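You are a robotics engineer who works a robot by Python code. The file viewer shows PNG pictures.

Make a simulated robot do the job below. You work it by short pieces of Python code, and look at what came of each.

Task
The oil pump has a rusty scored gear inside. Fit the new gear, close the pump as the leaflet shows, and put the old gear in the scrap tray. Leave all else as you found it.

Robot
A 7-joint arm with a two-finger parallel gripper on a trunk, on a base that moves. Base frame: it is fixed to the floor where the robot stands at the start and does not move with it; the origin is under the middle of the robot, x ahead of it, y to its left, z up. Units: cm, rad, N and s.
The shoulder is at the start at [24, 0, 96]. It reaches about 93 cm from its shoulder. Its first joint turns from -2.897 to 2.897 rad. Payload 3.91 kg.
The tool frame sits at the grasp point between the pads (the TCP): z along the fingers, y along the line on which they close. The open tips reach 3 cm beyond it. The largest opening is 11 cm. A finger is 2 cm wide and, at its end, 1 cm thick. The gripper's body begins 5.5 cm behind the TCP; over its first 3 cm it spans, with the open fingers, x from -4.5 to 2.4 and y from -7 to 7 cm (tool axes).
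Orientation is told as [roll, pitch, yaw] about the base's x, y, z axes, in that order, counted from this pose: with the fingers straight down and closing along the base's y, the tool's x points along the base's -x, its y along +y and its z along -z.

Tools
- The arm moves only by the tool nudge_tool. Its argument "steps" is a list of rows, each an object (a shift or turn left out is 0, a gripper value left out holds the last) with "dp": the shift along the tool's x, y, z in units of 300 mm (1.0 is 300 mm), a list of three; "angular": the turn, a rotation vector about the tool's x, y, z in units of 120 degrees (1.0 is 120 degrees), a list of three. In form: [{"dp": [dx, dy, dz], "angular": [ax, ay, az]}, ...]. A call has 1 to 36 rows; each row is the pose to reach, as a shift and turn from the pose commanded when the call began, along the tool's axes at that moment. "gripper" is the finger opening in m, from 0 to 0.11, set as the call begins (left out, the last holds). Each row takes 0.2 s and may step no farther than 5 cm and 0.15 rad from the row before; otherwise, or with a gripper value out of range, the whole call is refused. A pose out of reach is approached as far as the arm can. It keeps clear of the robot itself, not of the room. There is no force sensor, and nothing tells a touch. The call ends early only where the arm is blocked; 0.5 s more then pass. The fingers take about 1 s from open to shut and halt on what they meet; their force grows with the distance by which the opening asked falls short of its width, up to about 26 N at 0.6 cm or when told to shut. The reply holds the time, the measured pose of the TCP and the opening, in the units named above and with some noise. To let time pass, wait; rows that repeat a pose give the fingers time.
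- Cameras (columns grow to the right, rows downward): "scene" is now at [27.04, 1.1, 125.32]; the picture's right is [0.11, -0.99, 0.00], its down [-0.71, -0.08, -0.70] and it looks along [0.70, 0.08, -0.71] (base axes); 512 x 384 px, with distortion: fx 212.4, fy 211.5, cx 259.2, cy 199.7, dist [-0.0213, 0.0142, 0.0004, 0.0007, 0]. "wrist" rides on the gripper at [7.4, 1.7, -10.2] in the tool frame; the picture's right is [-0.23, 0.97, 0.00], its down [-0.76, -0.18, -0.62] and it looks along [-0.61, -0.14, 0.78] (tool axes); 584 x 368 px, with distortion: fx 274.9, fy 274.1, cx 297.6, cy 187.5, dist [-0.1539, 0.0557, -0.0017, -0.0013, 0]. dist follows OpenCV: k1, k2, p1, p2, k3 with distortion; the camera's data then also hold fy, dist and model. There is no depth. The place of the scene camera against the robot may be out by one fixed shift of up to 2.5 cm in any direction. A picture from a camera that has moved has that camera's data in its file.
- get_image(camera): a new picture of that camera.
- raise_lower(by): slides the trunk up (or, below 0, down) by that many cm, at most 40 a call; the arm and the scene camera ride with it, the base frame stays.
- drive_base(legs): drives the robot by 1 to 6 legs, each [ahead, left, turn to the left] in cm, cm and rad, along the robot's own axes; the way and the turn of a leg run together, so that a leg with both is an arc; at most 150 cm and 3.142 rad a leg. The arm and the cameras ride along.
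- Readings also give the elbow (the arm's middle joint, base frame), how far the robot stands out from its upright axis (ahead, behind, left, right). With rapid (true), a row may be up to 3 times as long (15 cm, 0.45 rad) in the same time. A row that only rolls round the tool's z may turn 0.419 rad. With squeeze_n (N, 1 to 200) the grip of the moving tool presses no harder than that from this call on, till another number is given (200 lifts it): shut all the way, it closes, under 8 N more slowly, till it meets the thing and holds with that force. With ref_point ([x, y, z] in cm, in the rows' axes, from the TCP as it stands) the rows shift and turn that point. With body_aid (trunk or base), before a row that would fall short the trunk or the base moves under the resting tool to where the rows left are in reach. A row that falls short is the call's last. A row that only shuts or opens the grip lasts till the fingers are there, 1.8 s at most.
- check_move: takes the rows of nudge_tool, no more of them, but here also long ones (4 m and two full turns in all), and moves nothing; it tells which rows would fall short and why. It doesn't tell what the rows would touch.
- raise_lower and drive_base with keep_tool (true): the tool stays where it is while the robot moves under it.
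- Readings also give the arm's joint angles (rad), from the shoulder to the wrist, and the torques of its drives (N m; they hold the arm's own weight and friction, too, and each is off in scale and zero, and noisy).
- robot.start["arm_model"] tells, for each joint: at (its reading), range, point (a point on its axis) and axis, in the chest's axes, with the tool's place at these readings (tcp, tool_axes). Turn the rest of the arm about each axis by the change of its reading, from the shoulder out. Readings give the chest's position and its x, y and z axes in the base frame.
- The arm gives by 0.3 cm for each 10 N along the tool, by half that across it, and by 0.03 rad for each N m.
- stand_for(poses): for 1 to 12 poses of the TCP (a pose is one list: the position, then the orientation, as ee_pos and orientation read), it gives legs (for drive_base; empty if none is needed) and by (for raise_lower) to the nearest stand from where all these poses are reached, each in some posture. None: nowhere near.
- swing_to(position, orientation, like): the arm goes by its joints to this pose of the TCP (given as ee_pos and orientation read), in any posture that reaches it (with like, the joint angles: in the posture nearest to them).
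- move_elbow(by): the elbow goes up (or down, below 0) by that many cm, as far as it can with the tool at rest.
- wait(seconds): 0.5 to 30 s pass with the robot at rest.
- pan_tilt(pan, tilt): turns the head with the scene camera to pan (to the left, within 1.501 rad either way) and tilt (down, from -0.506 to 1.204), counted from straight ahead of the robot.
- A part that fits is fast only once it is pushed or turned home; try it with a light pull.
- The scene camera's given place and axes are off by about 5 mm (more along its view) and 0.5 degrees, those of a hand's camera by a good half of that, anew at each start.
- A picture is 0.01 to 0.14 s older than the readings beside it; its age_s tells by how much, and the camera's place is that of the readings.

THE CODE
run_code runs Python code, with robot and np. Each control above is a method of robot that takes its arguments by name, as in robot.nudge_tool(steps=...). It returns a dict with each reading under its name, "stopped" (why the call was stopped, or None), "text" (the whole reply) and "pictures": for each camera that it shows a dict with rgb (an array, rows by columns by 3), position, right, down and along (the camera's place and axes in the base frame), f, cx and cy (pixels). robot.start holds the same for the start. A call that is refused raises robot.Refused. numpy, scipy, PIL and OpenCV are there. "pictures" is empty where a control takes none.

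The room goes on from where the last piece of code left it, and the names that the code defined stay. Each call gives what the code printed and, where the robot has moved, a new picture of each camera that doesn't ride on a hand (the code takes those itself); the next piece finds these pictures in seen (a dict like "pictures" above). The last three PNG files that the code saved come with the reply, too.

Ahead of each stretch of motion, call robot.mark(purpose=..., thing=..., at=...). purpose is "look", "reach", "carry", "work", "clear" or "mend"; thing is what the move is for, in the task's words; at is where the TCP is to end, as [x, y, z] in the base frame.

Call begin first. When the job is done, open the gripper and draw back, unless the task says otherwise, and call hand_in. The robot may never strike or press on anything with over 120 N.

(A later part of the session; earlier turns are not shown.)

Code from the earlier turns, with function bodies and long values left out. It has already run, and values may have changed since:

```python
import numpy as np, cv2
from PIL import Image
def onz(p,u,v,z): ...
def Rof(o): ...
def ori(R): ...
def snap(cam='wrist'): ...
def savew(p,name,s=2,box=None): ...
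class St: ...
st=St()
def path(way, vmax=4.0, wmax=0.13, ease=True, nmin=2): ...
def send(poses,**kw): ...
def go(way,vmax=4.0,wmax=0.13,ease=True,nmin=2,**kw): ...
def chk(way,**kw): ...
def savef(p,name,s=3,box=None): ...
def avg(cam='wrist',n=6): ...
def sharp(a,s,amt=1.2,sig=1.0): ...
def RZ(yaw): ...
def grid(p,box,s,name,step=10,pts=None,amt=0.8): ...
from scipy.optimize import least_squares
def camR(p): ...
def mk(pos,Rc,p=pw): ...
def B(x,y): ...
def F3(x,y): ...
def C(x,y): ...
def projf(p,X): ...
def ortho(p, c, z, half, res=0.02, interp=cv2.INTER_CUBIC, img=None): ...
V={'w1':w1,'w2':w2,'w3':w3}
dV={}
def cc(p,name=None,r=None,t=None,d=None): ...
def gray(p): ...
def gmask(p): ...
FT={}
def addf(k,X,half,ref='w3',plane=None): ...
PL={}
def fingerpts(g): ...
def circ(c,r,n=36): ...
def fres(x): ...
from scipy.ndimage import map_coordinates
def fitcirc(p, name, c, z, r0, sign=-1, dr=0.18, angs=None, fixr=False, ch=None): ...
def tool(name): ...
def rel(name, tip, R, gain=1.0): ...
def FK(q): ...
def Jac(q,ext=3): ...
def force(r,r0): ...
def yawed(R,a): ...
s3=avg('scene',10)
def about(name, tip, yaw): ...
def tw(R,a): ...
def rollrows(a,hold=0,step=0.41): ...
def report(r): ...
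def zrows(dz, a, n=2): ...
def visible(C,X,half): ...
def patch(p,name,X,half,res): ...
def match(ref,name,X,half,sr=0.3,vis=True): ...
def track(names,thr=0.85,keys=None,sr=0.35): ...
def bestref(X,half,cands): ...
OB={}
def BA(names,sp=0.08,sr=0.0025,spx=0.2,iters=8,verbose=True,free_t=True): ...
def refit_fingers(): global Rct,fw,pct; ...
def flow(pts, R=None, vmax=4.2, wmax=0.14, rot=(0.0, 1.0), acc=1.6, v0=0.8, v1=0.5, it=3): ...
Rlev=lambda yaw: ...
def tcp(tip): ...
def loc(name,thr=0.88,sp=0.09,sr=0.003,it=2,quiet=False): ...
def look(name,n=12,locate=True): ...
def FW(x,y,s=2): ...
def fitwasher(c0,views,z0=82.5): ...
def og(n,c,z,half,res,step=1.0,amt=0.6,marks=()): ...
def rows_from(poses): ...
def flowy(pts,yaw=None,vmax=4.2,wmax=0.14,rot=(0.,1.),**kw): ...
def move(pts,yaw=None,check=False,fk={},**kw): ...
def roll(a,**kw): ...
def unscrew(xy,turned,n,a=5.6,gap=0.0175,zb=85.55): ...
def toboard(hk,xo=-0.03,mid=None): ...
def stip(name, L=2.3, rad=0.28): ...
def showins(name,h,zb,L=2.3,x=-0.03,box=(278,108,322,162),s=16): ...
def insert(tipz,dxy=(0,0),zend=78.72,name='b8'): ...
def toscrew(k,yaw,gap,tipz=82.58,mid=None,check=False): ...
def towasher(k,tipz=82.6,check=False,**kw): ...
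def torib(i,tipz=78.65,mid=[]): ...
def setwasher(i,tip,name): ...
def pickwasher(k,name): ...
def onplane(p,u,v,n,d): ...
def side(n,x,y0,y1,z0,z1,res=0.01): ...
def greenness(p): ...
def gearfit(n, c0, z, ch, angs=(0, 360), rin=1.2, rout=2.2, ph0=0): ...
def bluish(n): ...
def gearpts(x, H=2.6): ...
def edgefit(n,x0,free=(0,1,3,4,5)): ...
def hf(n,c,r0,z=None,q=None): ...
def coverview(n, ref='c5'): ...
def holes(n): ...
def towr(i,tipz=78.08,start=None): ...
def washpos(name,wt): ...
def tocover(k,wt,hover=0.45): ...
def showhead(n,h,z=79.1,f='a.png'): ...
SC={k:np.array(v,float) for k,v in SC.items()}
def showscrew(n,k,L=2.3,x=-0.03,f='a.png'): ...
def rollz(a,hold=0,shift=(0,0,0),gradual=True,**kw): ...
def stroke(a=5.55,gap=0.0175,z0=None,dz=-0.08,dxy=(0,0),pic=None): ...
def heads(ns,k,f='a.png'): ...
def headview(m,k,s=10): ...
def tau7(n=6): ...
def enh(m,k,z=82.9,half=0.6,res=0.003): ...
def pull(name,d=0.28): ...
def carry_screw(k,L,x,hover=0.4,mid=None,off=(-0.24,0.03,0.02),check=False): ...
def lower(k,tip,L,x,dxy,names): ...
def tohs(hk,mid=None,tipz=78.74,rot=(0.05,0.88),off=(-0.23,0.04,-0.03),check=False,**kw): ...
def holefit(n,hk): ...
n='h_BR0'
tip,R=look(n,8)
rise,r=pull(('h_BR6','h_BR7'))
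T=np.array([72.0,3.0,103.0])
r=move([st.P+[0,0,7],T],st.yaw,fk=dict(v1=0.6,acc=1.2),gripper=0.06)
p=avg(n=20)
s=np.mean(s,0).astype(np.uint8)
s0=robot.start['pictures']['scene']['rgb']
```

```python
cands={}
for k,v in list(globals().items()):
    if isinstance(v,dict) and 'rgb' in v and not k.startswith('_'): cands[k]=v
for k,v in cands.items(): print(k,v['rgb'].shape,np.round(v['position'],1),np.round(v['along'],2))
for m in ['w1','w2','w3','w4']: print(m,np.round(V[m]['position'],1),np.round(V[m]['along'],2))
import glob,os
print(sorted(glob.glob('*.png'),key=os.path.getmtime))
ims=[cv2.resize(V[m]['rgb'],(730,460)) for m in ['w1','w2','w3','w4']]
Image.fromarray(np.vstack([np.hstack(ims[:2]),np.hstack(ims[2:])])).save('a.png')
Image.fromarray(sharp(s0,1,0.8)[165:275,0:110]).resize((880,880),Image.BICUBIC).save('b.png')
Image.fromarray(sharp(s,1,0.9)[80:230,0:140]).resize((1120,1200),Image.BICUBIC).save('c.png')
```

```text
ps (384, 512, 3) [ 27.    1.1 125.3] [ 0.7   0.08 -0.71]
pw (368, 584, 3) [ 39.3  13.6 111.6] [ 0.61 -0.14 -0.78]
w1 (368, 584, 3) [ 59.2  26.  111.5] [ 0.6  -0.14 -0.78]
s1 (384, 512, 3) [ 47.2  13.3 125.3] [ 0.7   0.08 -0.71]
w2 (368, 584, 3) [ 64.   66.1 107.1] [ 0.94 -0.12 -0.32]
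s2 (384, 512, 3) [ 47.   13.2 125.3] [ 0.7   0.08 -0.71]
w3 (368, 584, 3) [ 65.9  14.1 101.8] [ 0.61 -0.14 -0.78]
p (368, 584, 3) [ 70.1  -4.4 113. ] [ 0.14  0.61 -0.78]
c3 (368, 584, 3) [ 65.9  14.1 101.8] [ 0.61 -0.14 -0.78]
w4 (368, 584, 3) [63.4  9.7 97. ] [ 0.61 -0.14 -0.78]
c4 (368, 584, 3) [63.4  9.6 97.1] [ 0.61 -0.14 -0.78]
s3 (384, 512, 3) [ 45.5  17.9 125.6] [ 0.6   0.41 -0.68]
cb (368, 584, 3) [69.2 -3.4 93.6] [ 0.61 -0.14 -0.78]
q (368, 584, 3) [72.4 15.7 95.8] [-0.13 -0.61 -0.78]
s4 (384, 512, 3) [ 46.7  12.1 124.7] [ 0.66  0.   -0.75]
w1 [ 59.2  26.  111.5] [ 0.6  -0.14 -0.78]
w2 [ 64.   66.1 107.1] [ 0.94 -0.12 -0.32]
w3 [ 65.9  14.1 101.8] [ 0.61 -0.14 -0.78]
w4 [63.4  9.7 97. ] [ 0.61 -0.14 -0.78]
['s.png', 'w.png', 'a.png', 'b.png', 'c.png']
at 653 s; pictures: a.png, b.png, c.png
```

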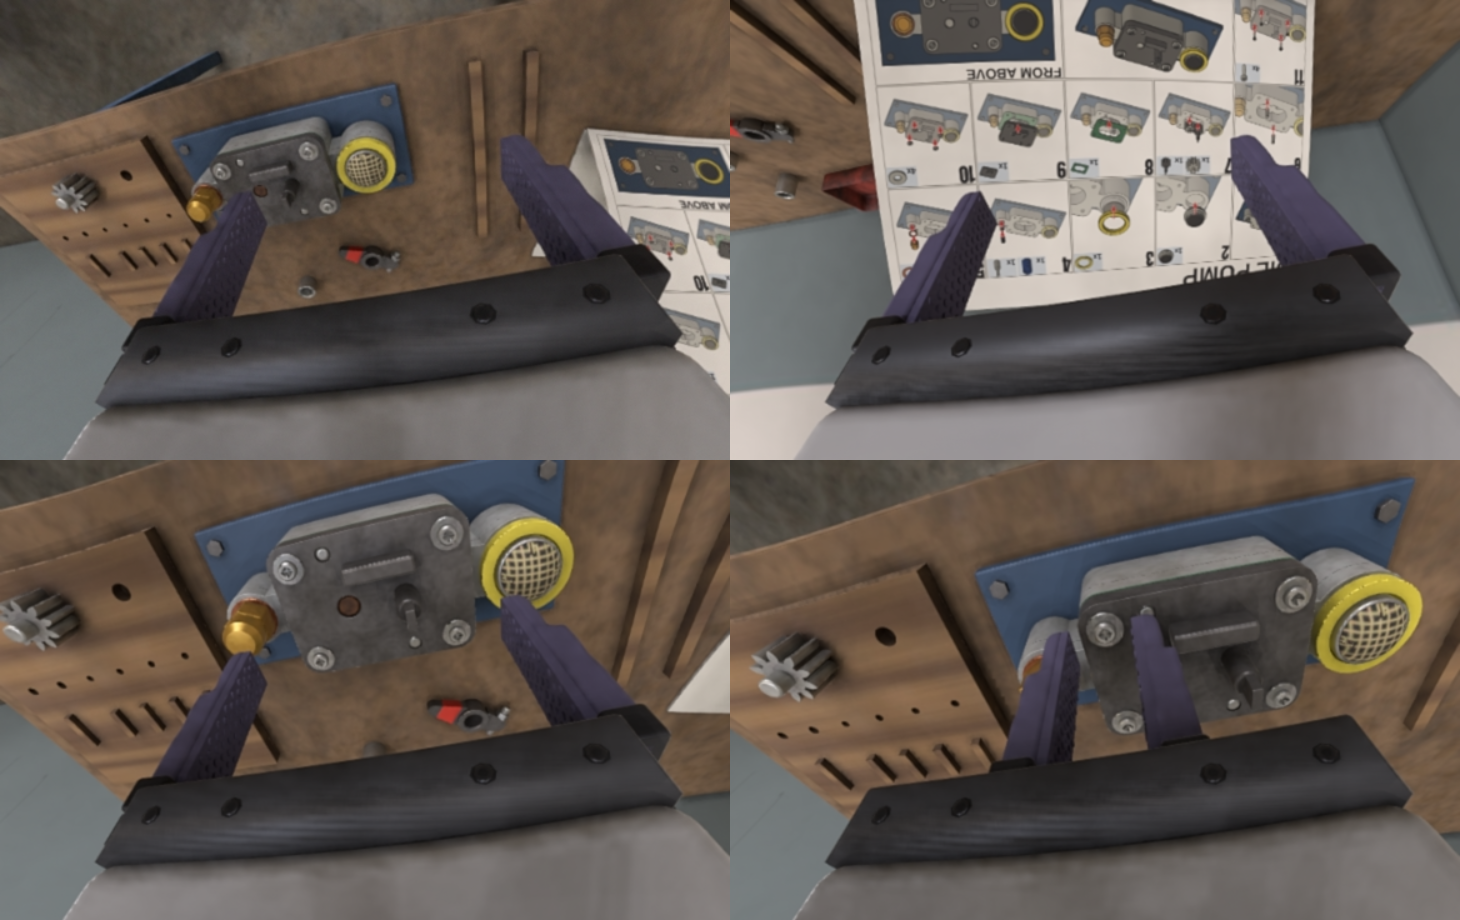

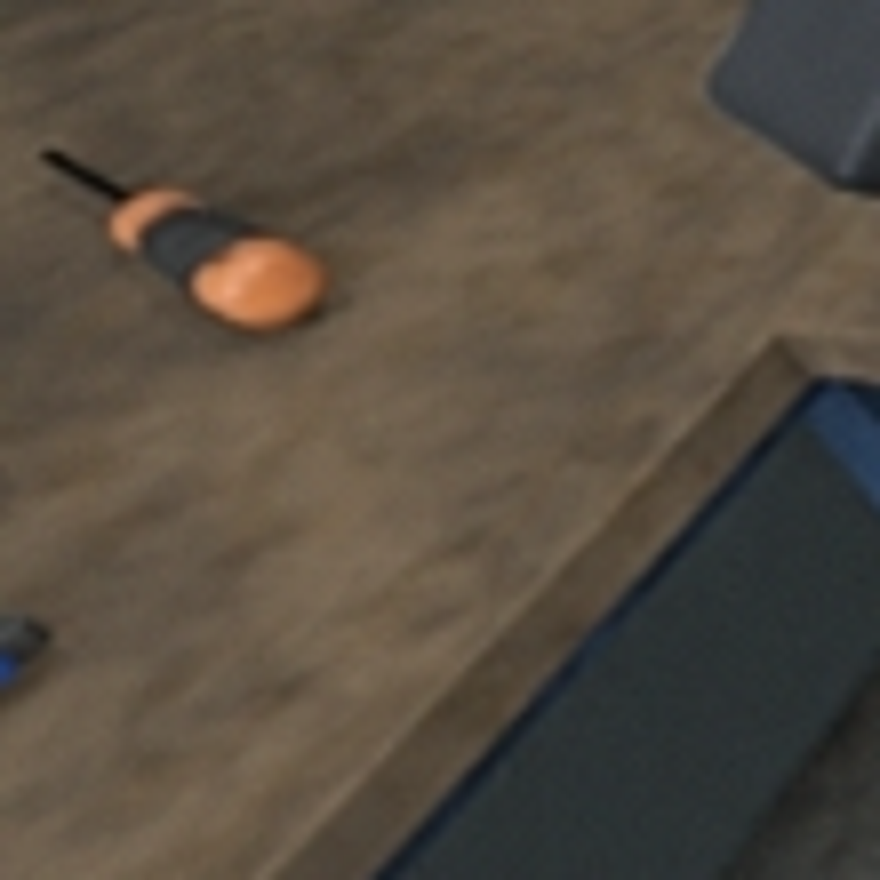

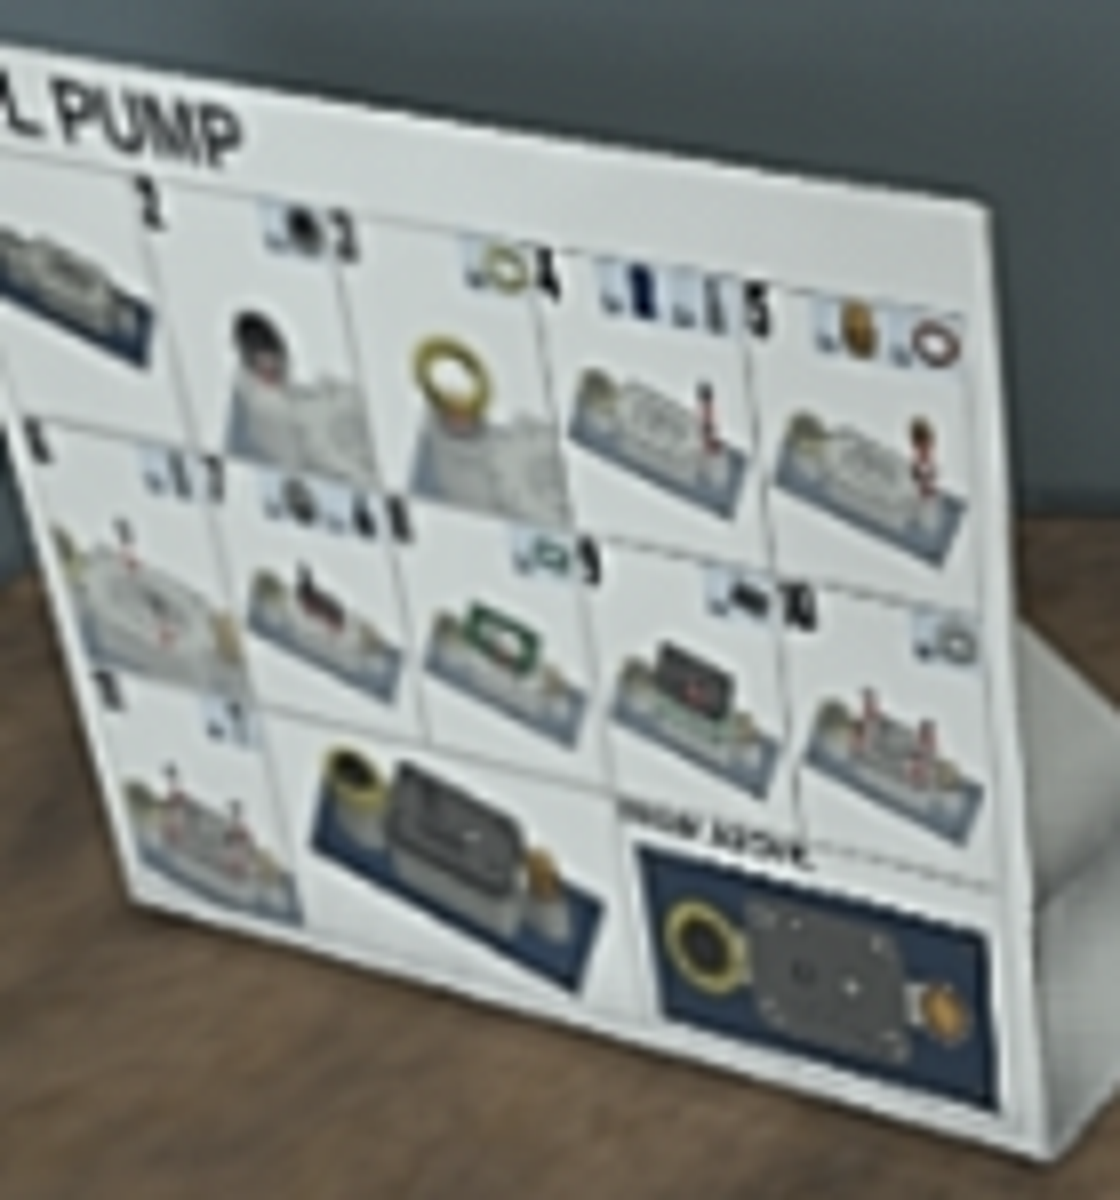

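```python
def headpos(m,k):
    # fit the far rim of the head's flat top and the cross centre by matching ortho patches
    q=cc(V[m],m);g=V[m]['rgb'].astype(np.float32).mean(2)
    return ortho(q,SC[k],82.9,0.7,0.005,img=g),q
for k,a,b in [('FL','r8','h_FL10'),('BL','r4','h_BL8'),('BR','r1','h_BR8'),('FR','g1','f11')]:
    A,qa=headpos(a,k);B,qb=headpos(b,k)
    hp=lambda x:(x-cv2.GaussianBlur(x,(0,0),25))
    A=hp(np.log(A));B=hp(np.log(B));c_=A.shape[0]//2
    yy,xx=np.mgrid[-100:101,-100:101];rad=np.hypot(xx,yy)*0.005
    m_=((rad>0.30)&(rad<0.5)).astype(np.float32) if k in('BR','FR') else (rad<0.5).astype(np.float32)
    res_=cv2.matchTemplate(B,A[c_-100:c_+101,c_-100:c_+101],cv2.TM_CCORR_NORMED,mask=m_)
    i,j=np.unravel_index(res_.argmax(),res_.shape);d=-np.array([i-res_.shape[0]//2,j-res_.shape[1]//2])*0.005
    v=np.r_[SC[k],82.9]-qb['position'];t=v[:2]/-v[2]
    print(k,'match',res_.max().round(2),'shift',d.round(3),'height change',round(float(d@t/(t@t)),3))
Image.fromarray(s3['rgb']).resize((1280,960),Image.BICUBIC).save('a.png')
Image.fromarray(sharp(V['w2']['rgb'],1,0.8)[0:80,390:480][::-1,::-1]).resize((900,800),Image.BICUBIC).save('b.png')
Image.fromarray(sharp(p['rgb'],1,0.8)[60:200,235:365]).resize((1040,1120),Image.BICUBIC).save('c.png')
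```

```text
FL match 0.97 shift [-0.005  0.015] height change 0.025
BL match 0.84 shift [-0.035  0.03 ] height change 0.054
BR match 0.78 shift [ 0.   -0.01] height change -0.017
FR match 0.5 shift [0.025 0.   ] height change 0.034
at 653 s; pictures: a.png, b.png, c.png
```

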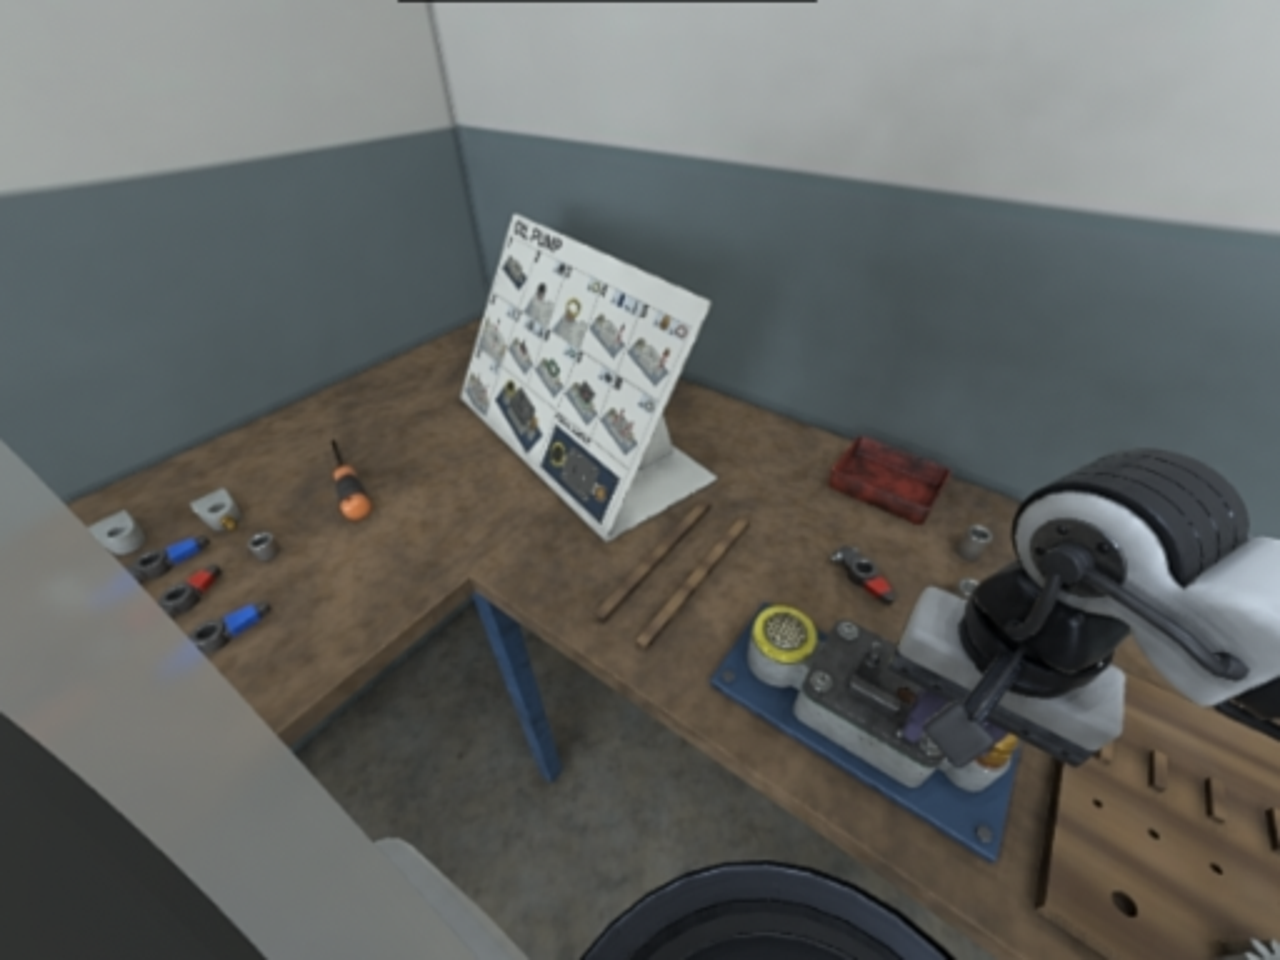

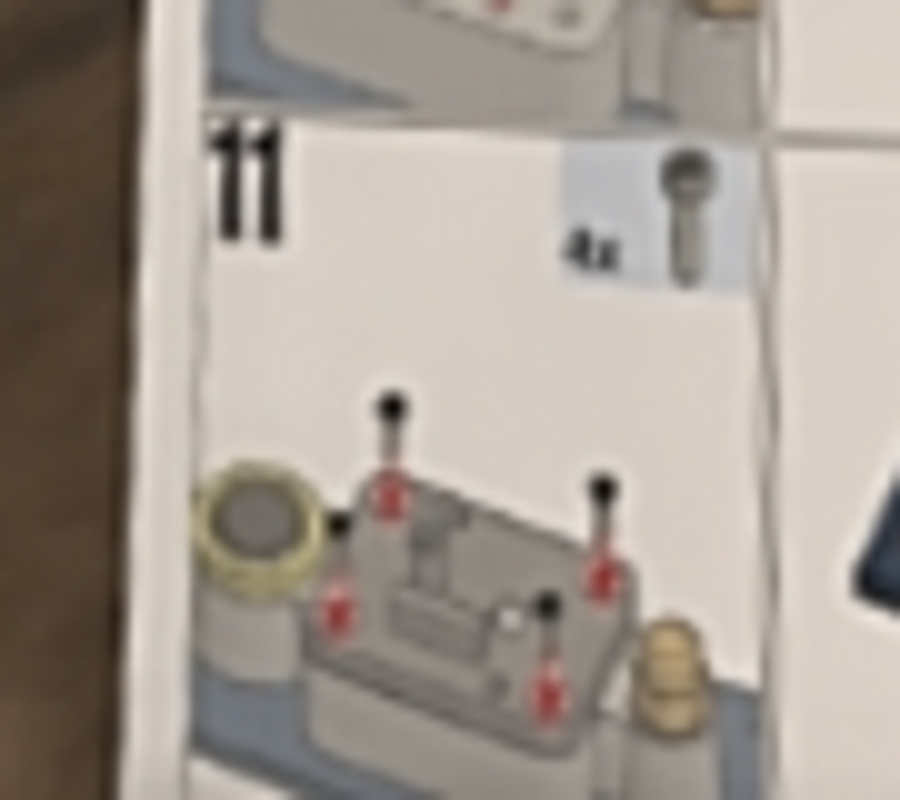

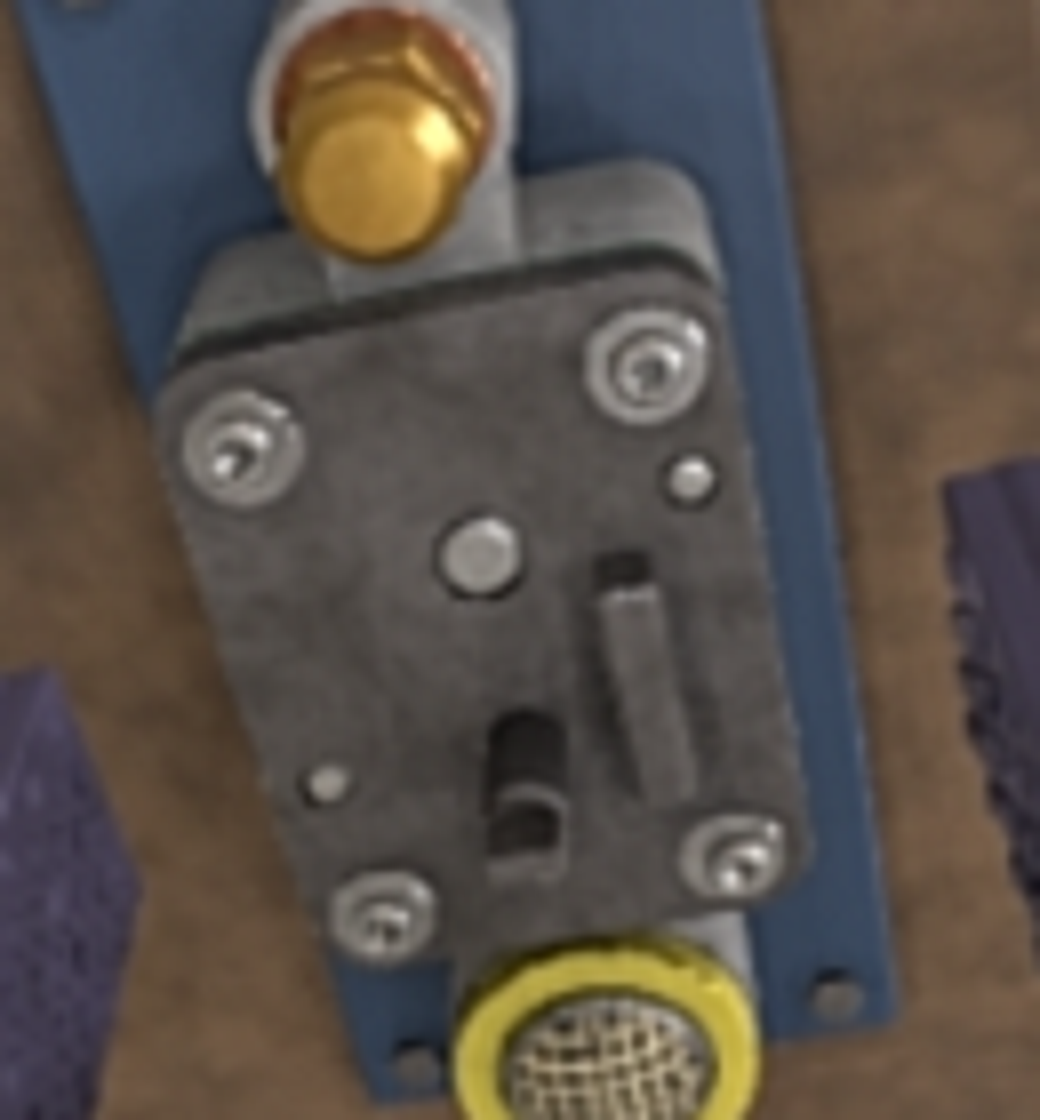

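```python
ims=[np.hstack([cv2.resize(V[a]['rgb'],(730,460)),cv2.resize(V[b]['rgb'],(730,460))]) for a,b in [('r8','h_FL10'),('r4','h_BL8'),('r1','h_BR8')]]
Image.fromarray(np.vstack(ims)).save('a.png')
for m in ['r8','h_FL10','r4','r5','h_BL8','r1','h_BR8']:
    ks=[k for k in FT if (k,m) in OB and FT[k].get('ok') and not FT[k].get('dead')]
    print(m,len(ks),tool(m)[0].round(3),ori(tool(m)[1]).round(4))
print(PL)
```

```text
r8 13 [70.939 17.102 85.665] [0.0023 0.0021 1.8314]
h_FL10 14 [70.914 17.113 85.667] [-3.6000e-03  1.0000e-03  1.8328e+00]
r4 3 [77.107 17.011 85.786] [-2.000e-04  3.500e-03  1.832e+00]
r5 3 [77.111 16.989 85.651] [-1.800e-03  4.000e-03  1.833e+00]
h_BL8 11 [77.241 17.01  85.924] [-3.4000e-03 -1.0000e-04  1.8369e+00]
r1 56 [77.03   8.054 85.706] [0.0018 0.0019 1.582 ]
h_BR8 60 [77.054  8.006 85.883] [-5.0000e-04 -1.1000e-03  1.5831e+00]
{'b': np.float64(77.52022702440452), 'c': np.float64(82.28722363992104), 't': np.float64(75.94075385497314), 'bo': np.float64(77.31679409193943)}
at 653 s; pictures: a.png
```

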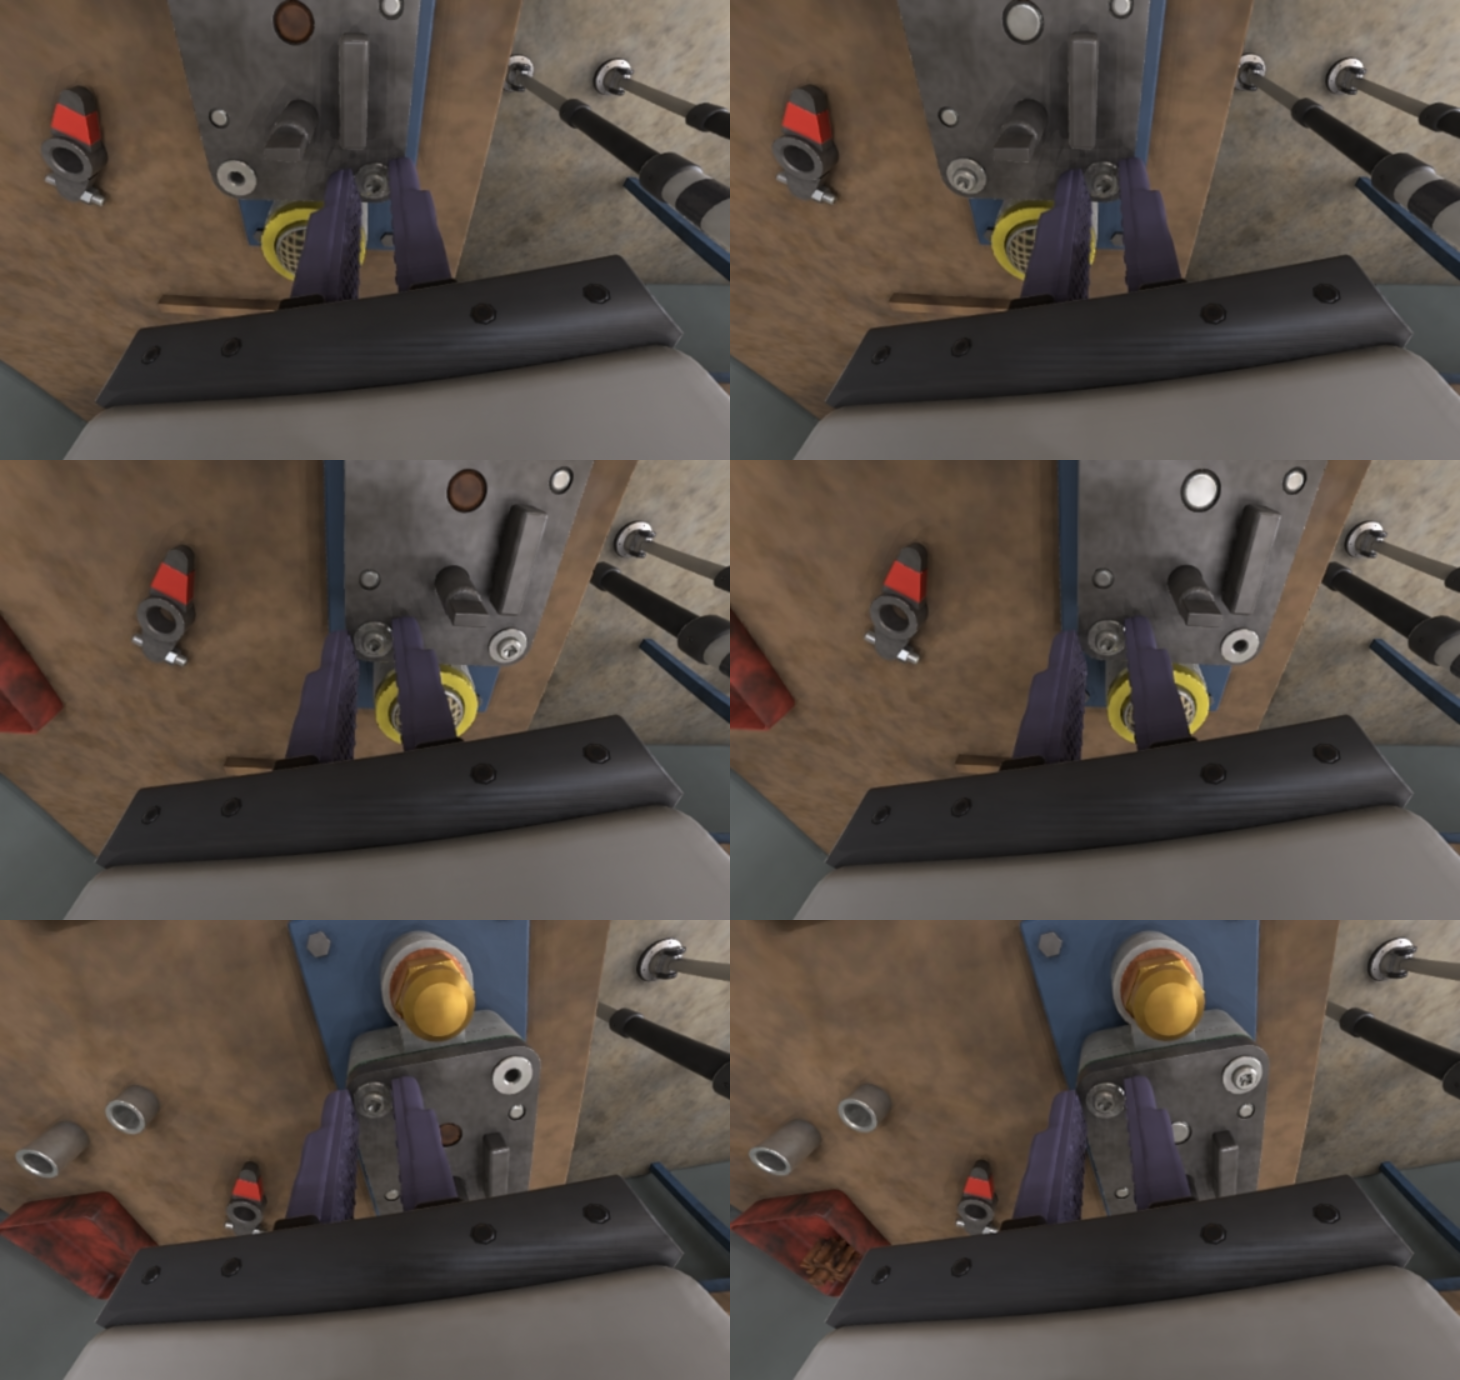

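```python
def G_(m):
    g=np.log(V[m]['rgb'].astype(np.float32).mean(2)+10);return g
def shift_at(A,B,u,v,h,d0=(0,0),mask=None):
    yy,xx=np.mgrid[-h:h+1,-h:h+1].astype(np.float32)
    w=np.exp(-(xx**2+yy**2)/(2*(h*.6)**2)) if mask is None else mask(xx,yy)
    a=cv2.remap(A,xx+np.float32(u),yy+np.float32(v),cv2.INTER_LANCZOS4)
    def nrm(x):
        M=np.stack([np.ones(x.size),xx.ravel(),yy.ravel()],1)*w.ravel()[:,None];y=(x*w).ravel();y=y-M@np.linalg.lstsq(M,y,rcond=None)[0];return y/np.linalg.norm(y)
    an=nrm(a)
    f=lambda d:nrm(map_coordinates(B,[yy+v+d[1],xx+u+d[0]],order=3,prefilter=False))-an
    o=least_squares(f,np.array(d0,float)+1e-3,diff_step=None,x_scale=1,method='lm')
    return o.x,1-o.cost,o.jac.T@o.jac
from scipy.ndimage import spline_filter
def pair(a,b,k,regs):
    A=G_(a);B=spline_filter(G_(b).astype(float));qa=cc(V[a],a);qb=cc(V[b],b)
    O=[]
    for (u0,v0,u1,v1,z,h,stp) in regs:
        for u in range(u0,u1+1,stp):
            for v in range(v0,v1+1,stp):
                X=onz(qa,u,v,z);d0=projf(qb,X)-projf(qa,X)
                d,c,H=shift_at(A,B,u,v,h,d0)
                if c>0.85 and np.linalg.norm(d-d0)<1.5: O.append((X,projf(qa,X)+d,np.linalg.cholesky(H/max(1-c,0.01)+1e-9*np.eye(2)).T,z))
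    Xs=np.array([o[0] for o in O]);U=np.array([o[1] for o in O]);Ws=np.array([o[2] for o in O])
    f=lambda d:np.einsum('nij,nj->ni',Ws,projf(cc(V[b],None,d=d),Xs)-U).ravel()
    o=least_squares(f,dV[b],x_scale=[.05]*3+[.002]*3,loss='soft_l1',f_scale=0.4)
    qb2=cc(V[b],None,d=o.x);e=projf(qb2,Xs)-U
    for z in sorted(set(x[3] for x in O)):
        s_=np.array([x[3]==z for x in O]);print('   z',z,'n',s_.sum(),'med res',np.median(e[s_],0).round(2),'mad',np.median(abs(e[s_]),0).round(2))
    Xh=np.r_[SC[k],82.88];ua=projf(qa,Xh);pred=projf(qb2,Xh)-ua
    dz=projf(qb2,Xh+[0,0,0.1])-projf(qb2,Xh)
    for rad in (5.5,7.5,9):
        d,c,H=shift_at(A,B,ua[0],ua[1]-0.5,10,pred,mask=lambda x,y:1/(1+np.exp((np.hypot(x,y*1.1)-rad)*2)))
        r_=d-pred;print(k,'rad',rad,'match',round(c,2),'res px',r_.round(2),'height change cm',round(0.1*r_@dz/(dz@dz),3))
pair('r8','h_FL10','FL',[(12,12,110,50,75.94,9,14),(105,60,150,200,75.94,9,15),(15,180,150,215,75.94,9,15),(50,80,70,150,77.0,8,12),(222,178,232,210,81.7,7,8),(530,15,570,40,0,9,13),(440,15,500,35,0,9,13),(405,130,470,190,0,9,15),(358,20,378,140,75.94,8,15),(175,93,175,93,82.3,6,5)])
pair('r1','h_BR8','BR',[(15,20,200,100,75.94,9,16),(135,110,240,175,75.94,9,16),(255,20,255,20,77.6,9,5),(330,25,370,45,81.5,8,10),(335,60,370,85,83.6,8,10),(505,120,565,185,0,9,15),(445,20,455,170,75.94,8,15),(412,152,412,152,82.3,6,5),(315,117,380,117,81.0,5,400),(100,150,112,160,78,8,10)])
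```

```text
z 0 n 42 med res [ 0.01 -0.01] mad [0.04 0.04]
   z 75.94 n 108 med res [-0.01  0.01] mad [0.07 0.07]
   z 77.0 n 12 med res [0.13 0.06] mad [0.16 0.12]
   z 81.7 n 10 med res [-0.02 -0.07] mad [0.1  0.08]
   z 82.3 n 1 med res [-0.04  0.03] mad [0.04 0.03]
FL rad 5.5 match 0.99 res px [ 0.16 -0.1 ] height change cm -0.01
FL rad 7.5 match 0.99 res px [ 0.12 -0.07] height change cm -0.008
FL rad 9 match 0.99 res px [ 0.11 -0.08] height change cm -0.008
   z 0 n 25 med res [-0.02  0.01] mad [0.04 0.02]
   z 75.94 n 118 med res [0.01 0.01] mad [0.09 0.1 ]
   z 77.6 n 1 med res [0.1  0.11] mad [0.1  0.11]
   z 78 n 4 med res [-0.    0.04] mad [0.09 0.05]
   z 81.5 n 15 med res [-0.03  0.07] mad [0.13 0.11]
   z 82.3 n 1 med res [-0.04 -0.12] mad [0.04 0.12]
   z 83.6 n 12 med res [0.08 0.07] mad [0.13 0.1 ]
BR rad 5.5 match 0.91 res px [ 0.09 -0.21] height change cm -0.022
BR rad 7.5 match 0.88 res px [-0.16  0.02] height change cm 0.002
BR rad 9 match 0.88 res px [-0.21  0.12] height change cm 0.013
at 653 s; pictures: none, as the robot has not moved
```

Request:
hand_in()

```text
Handed in.
```

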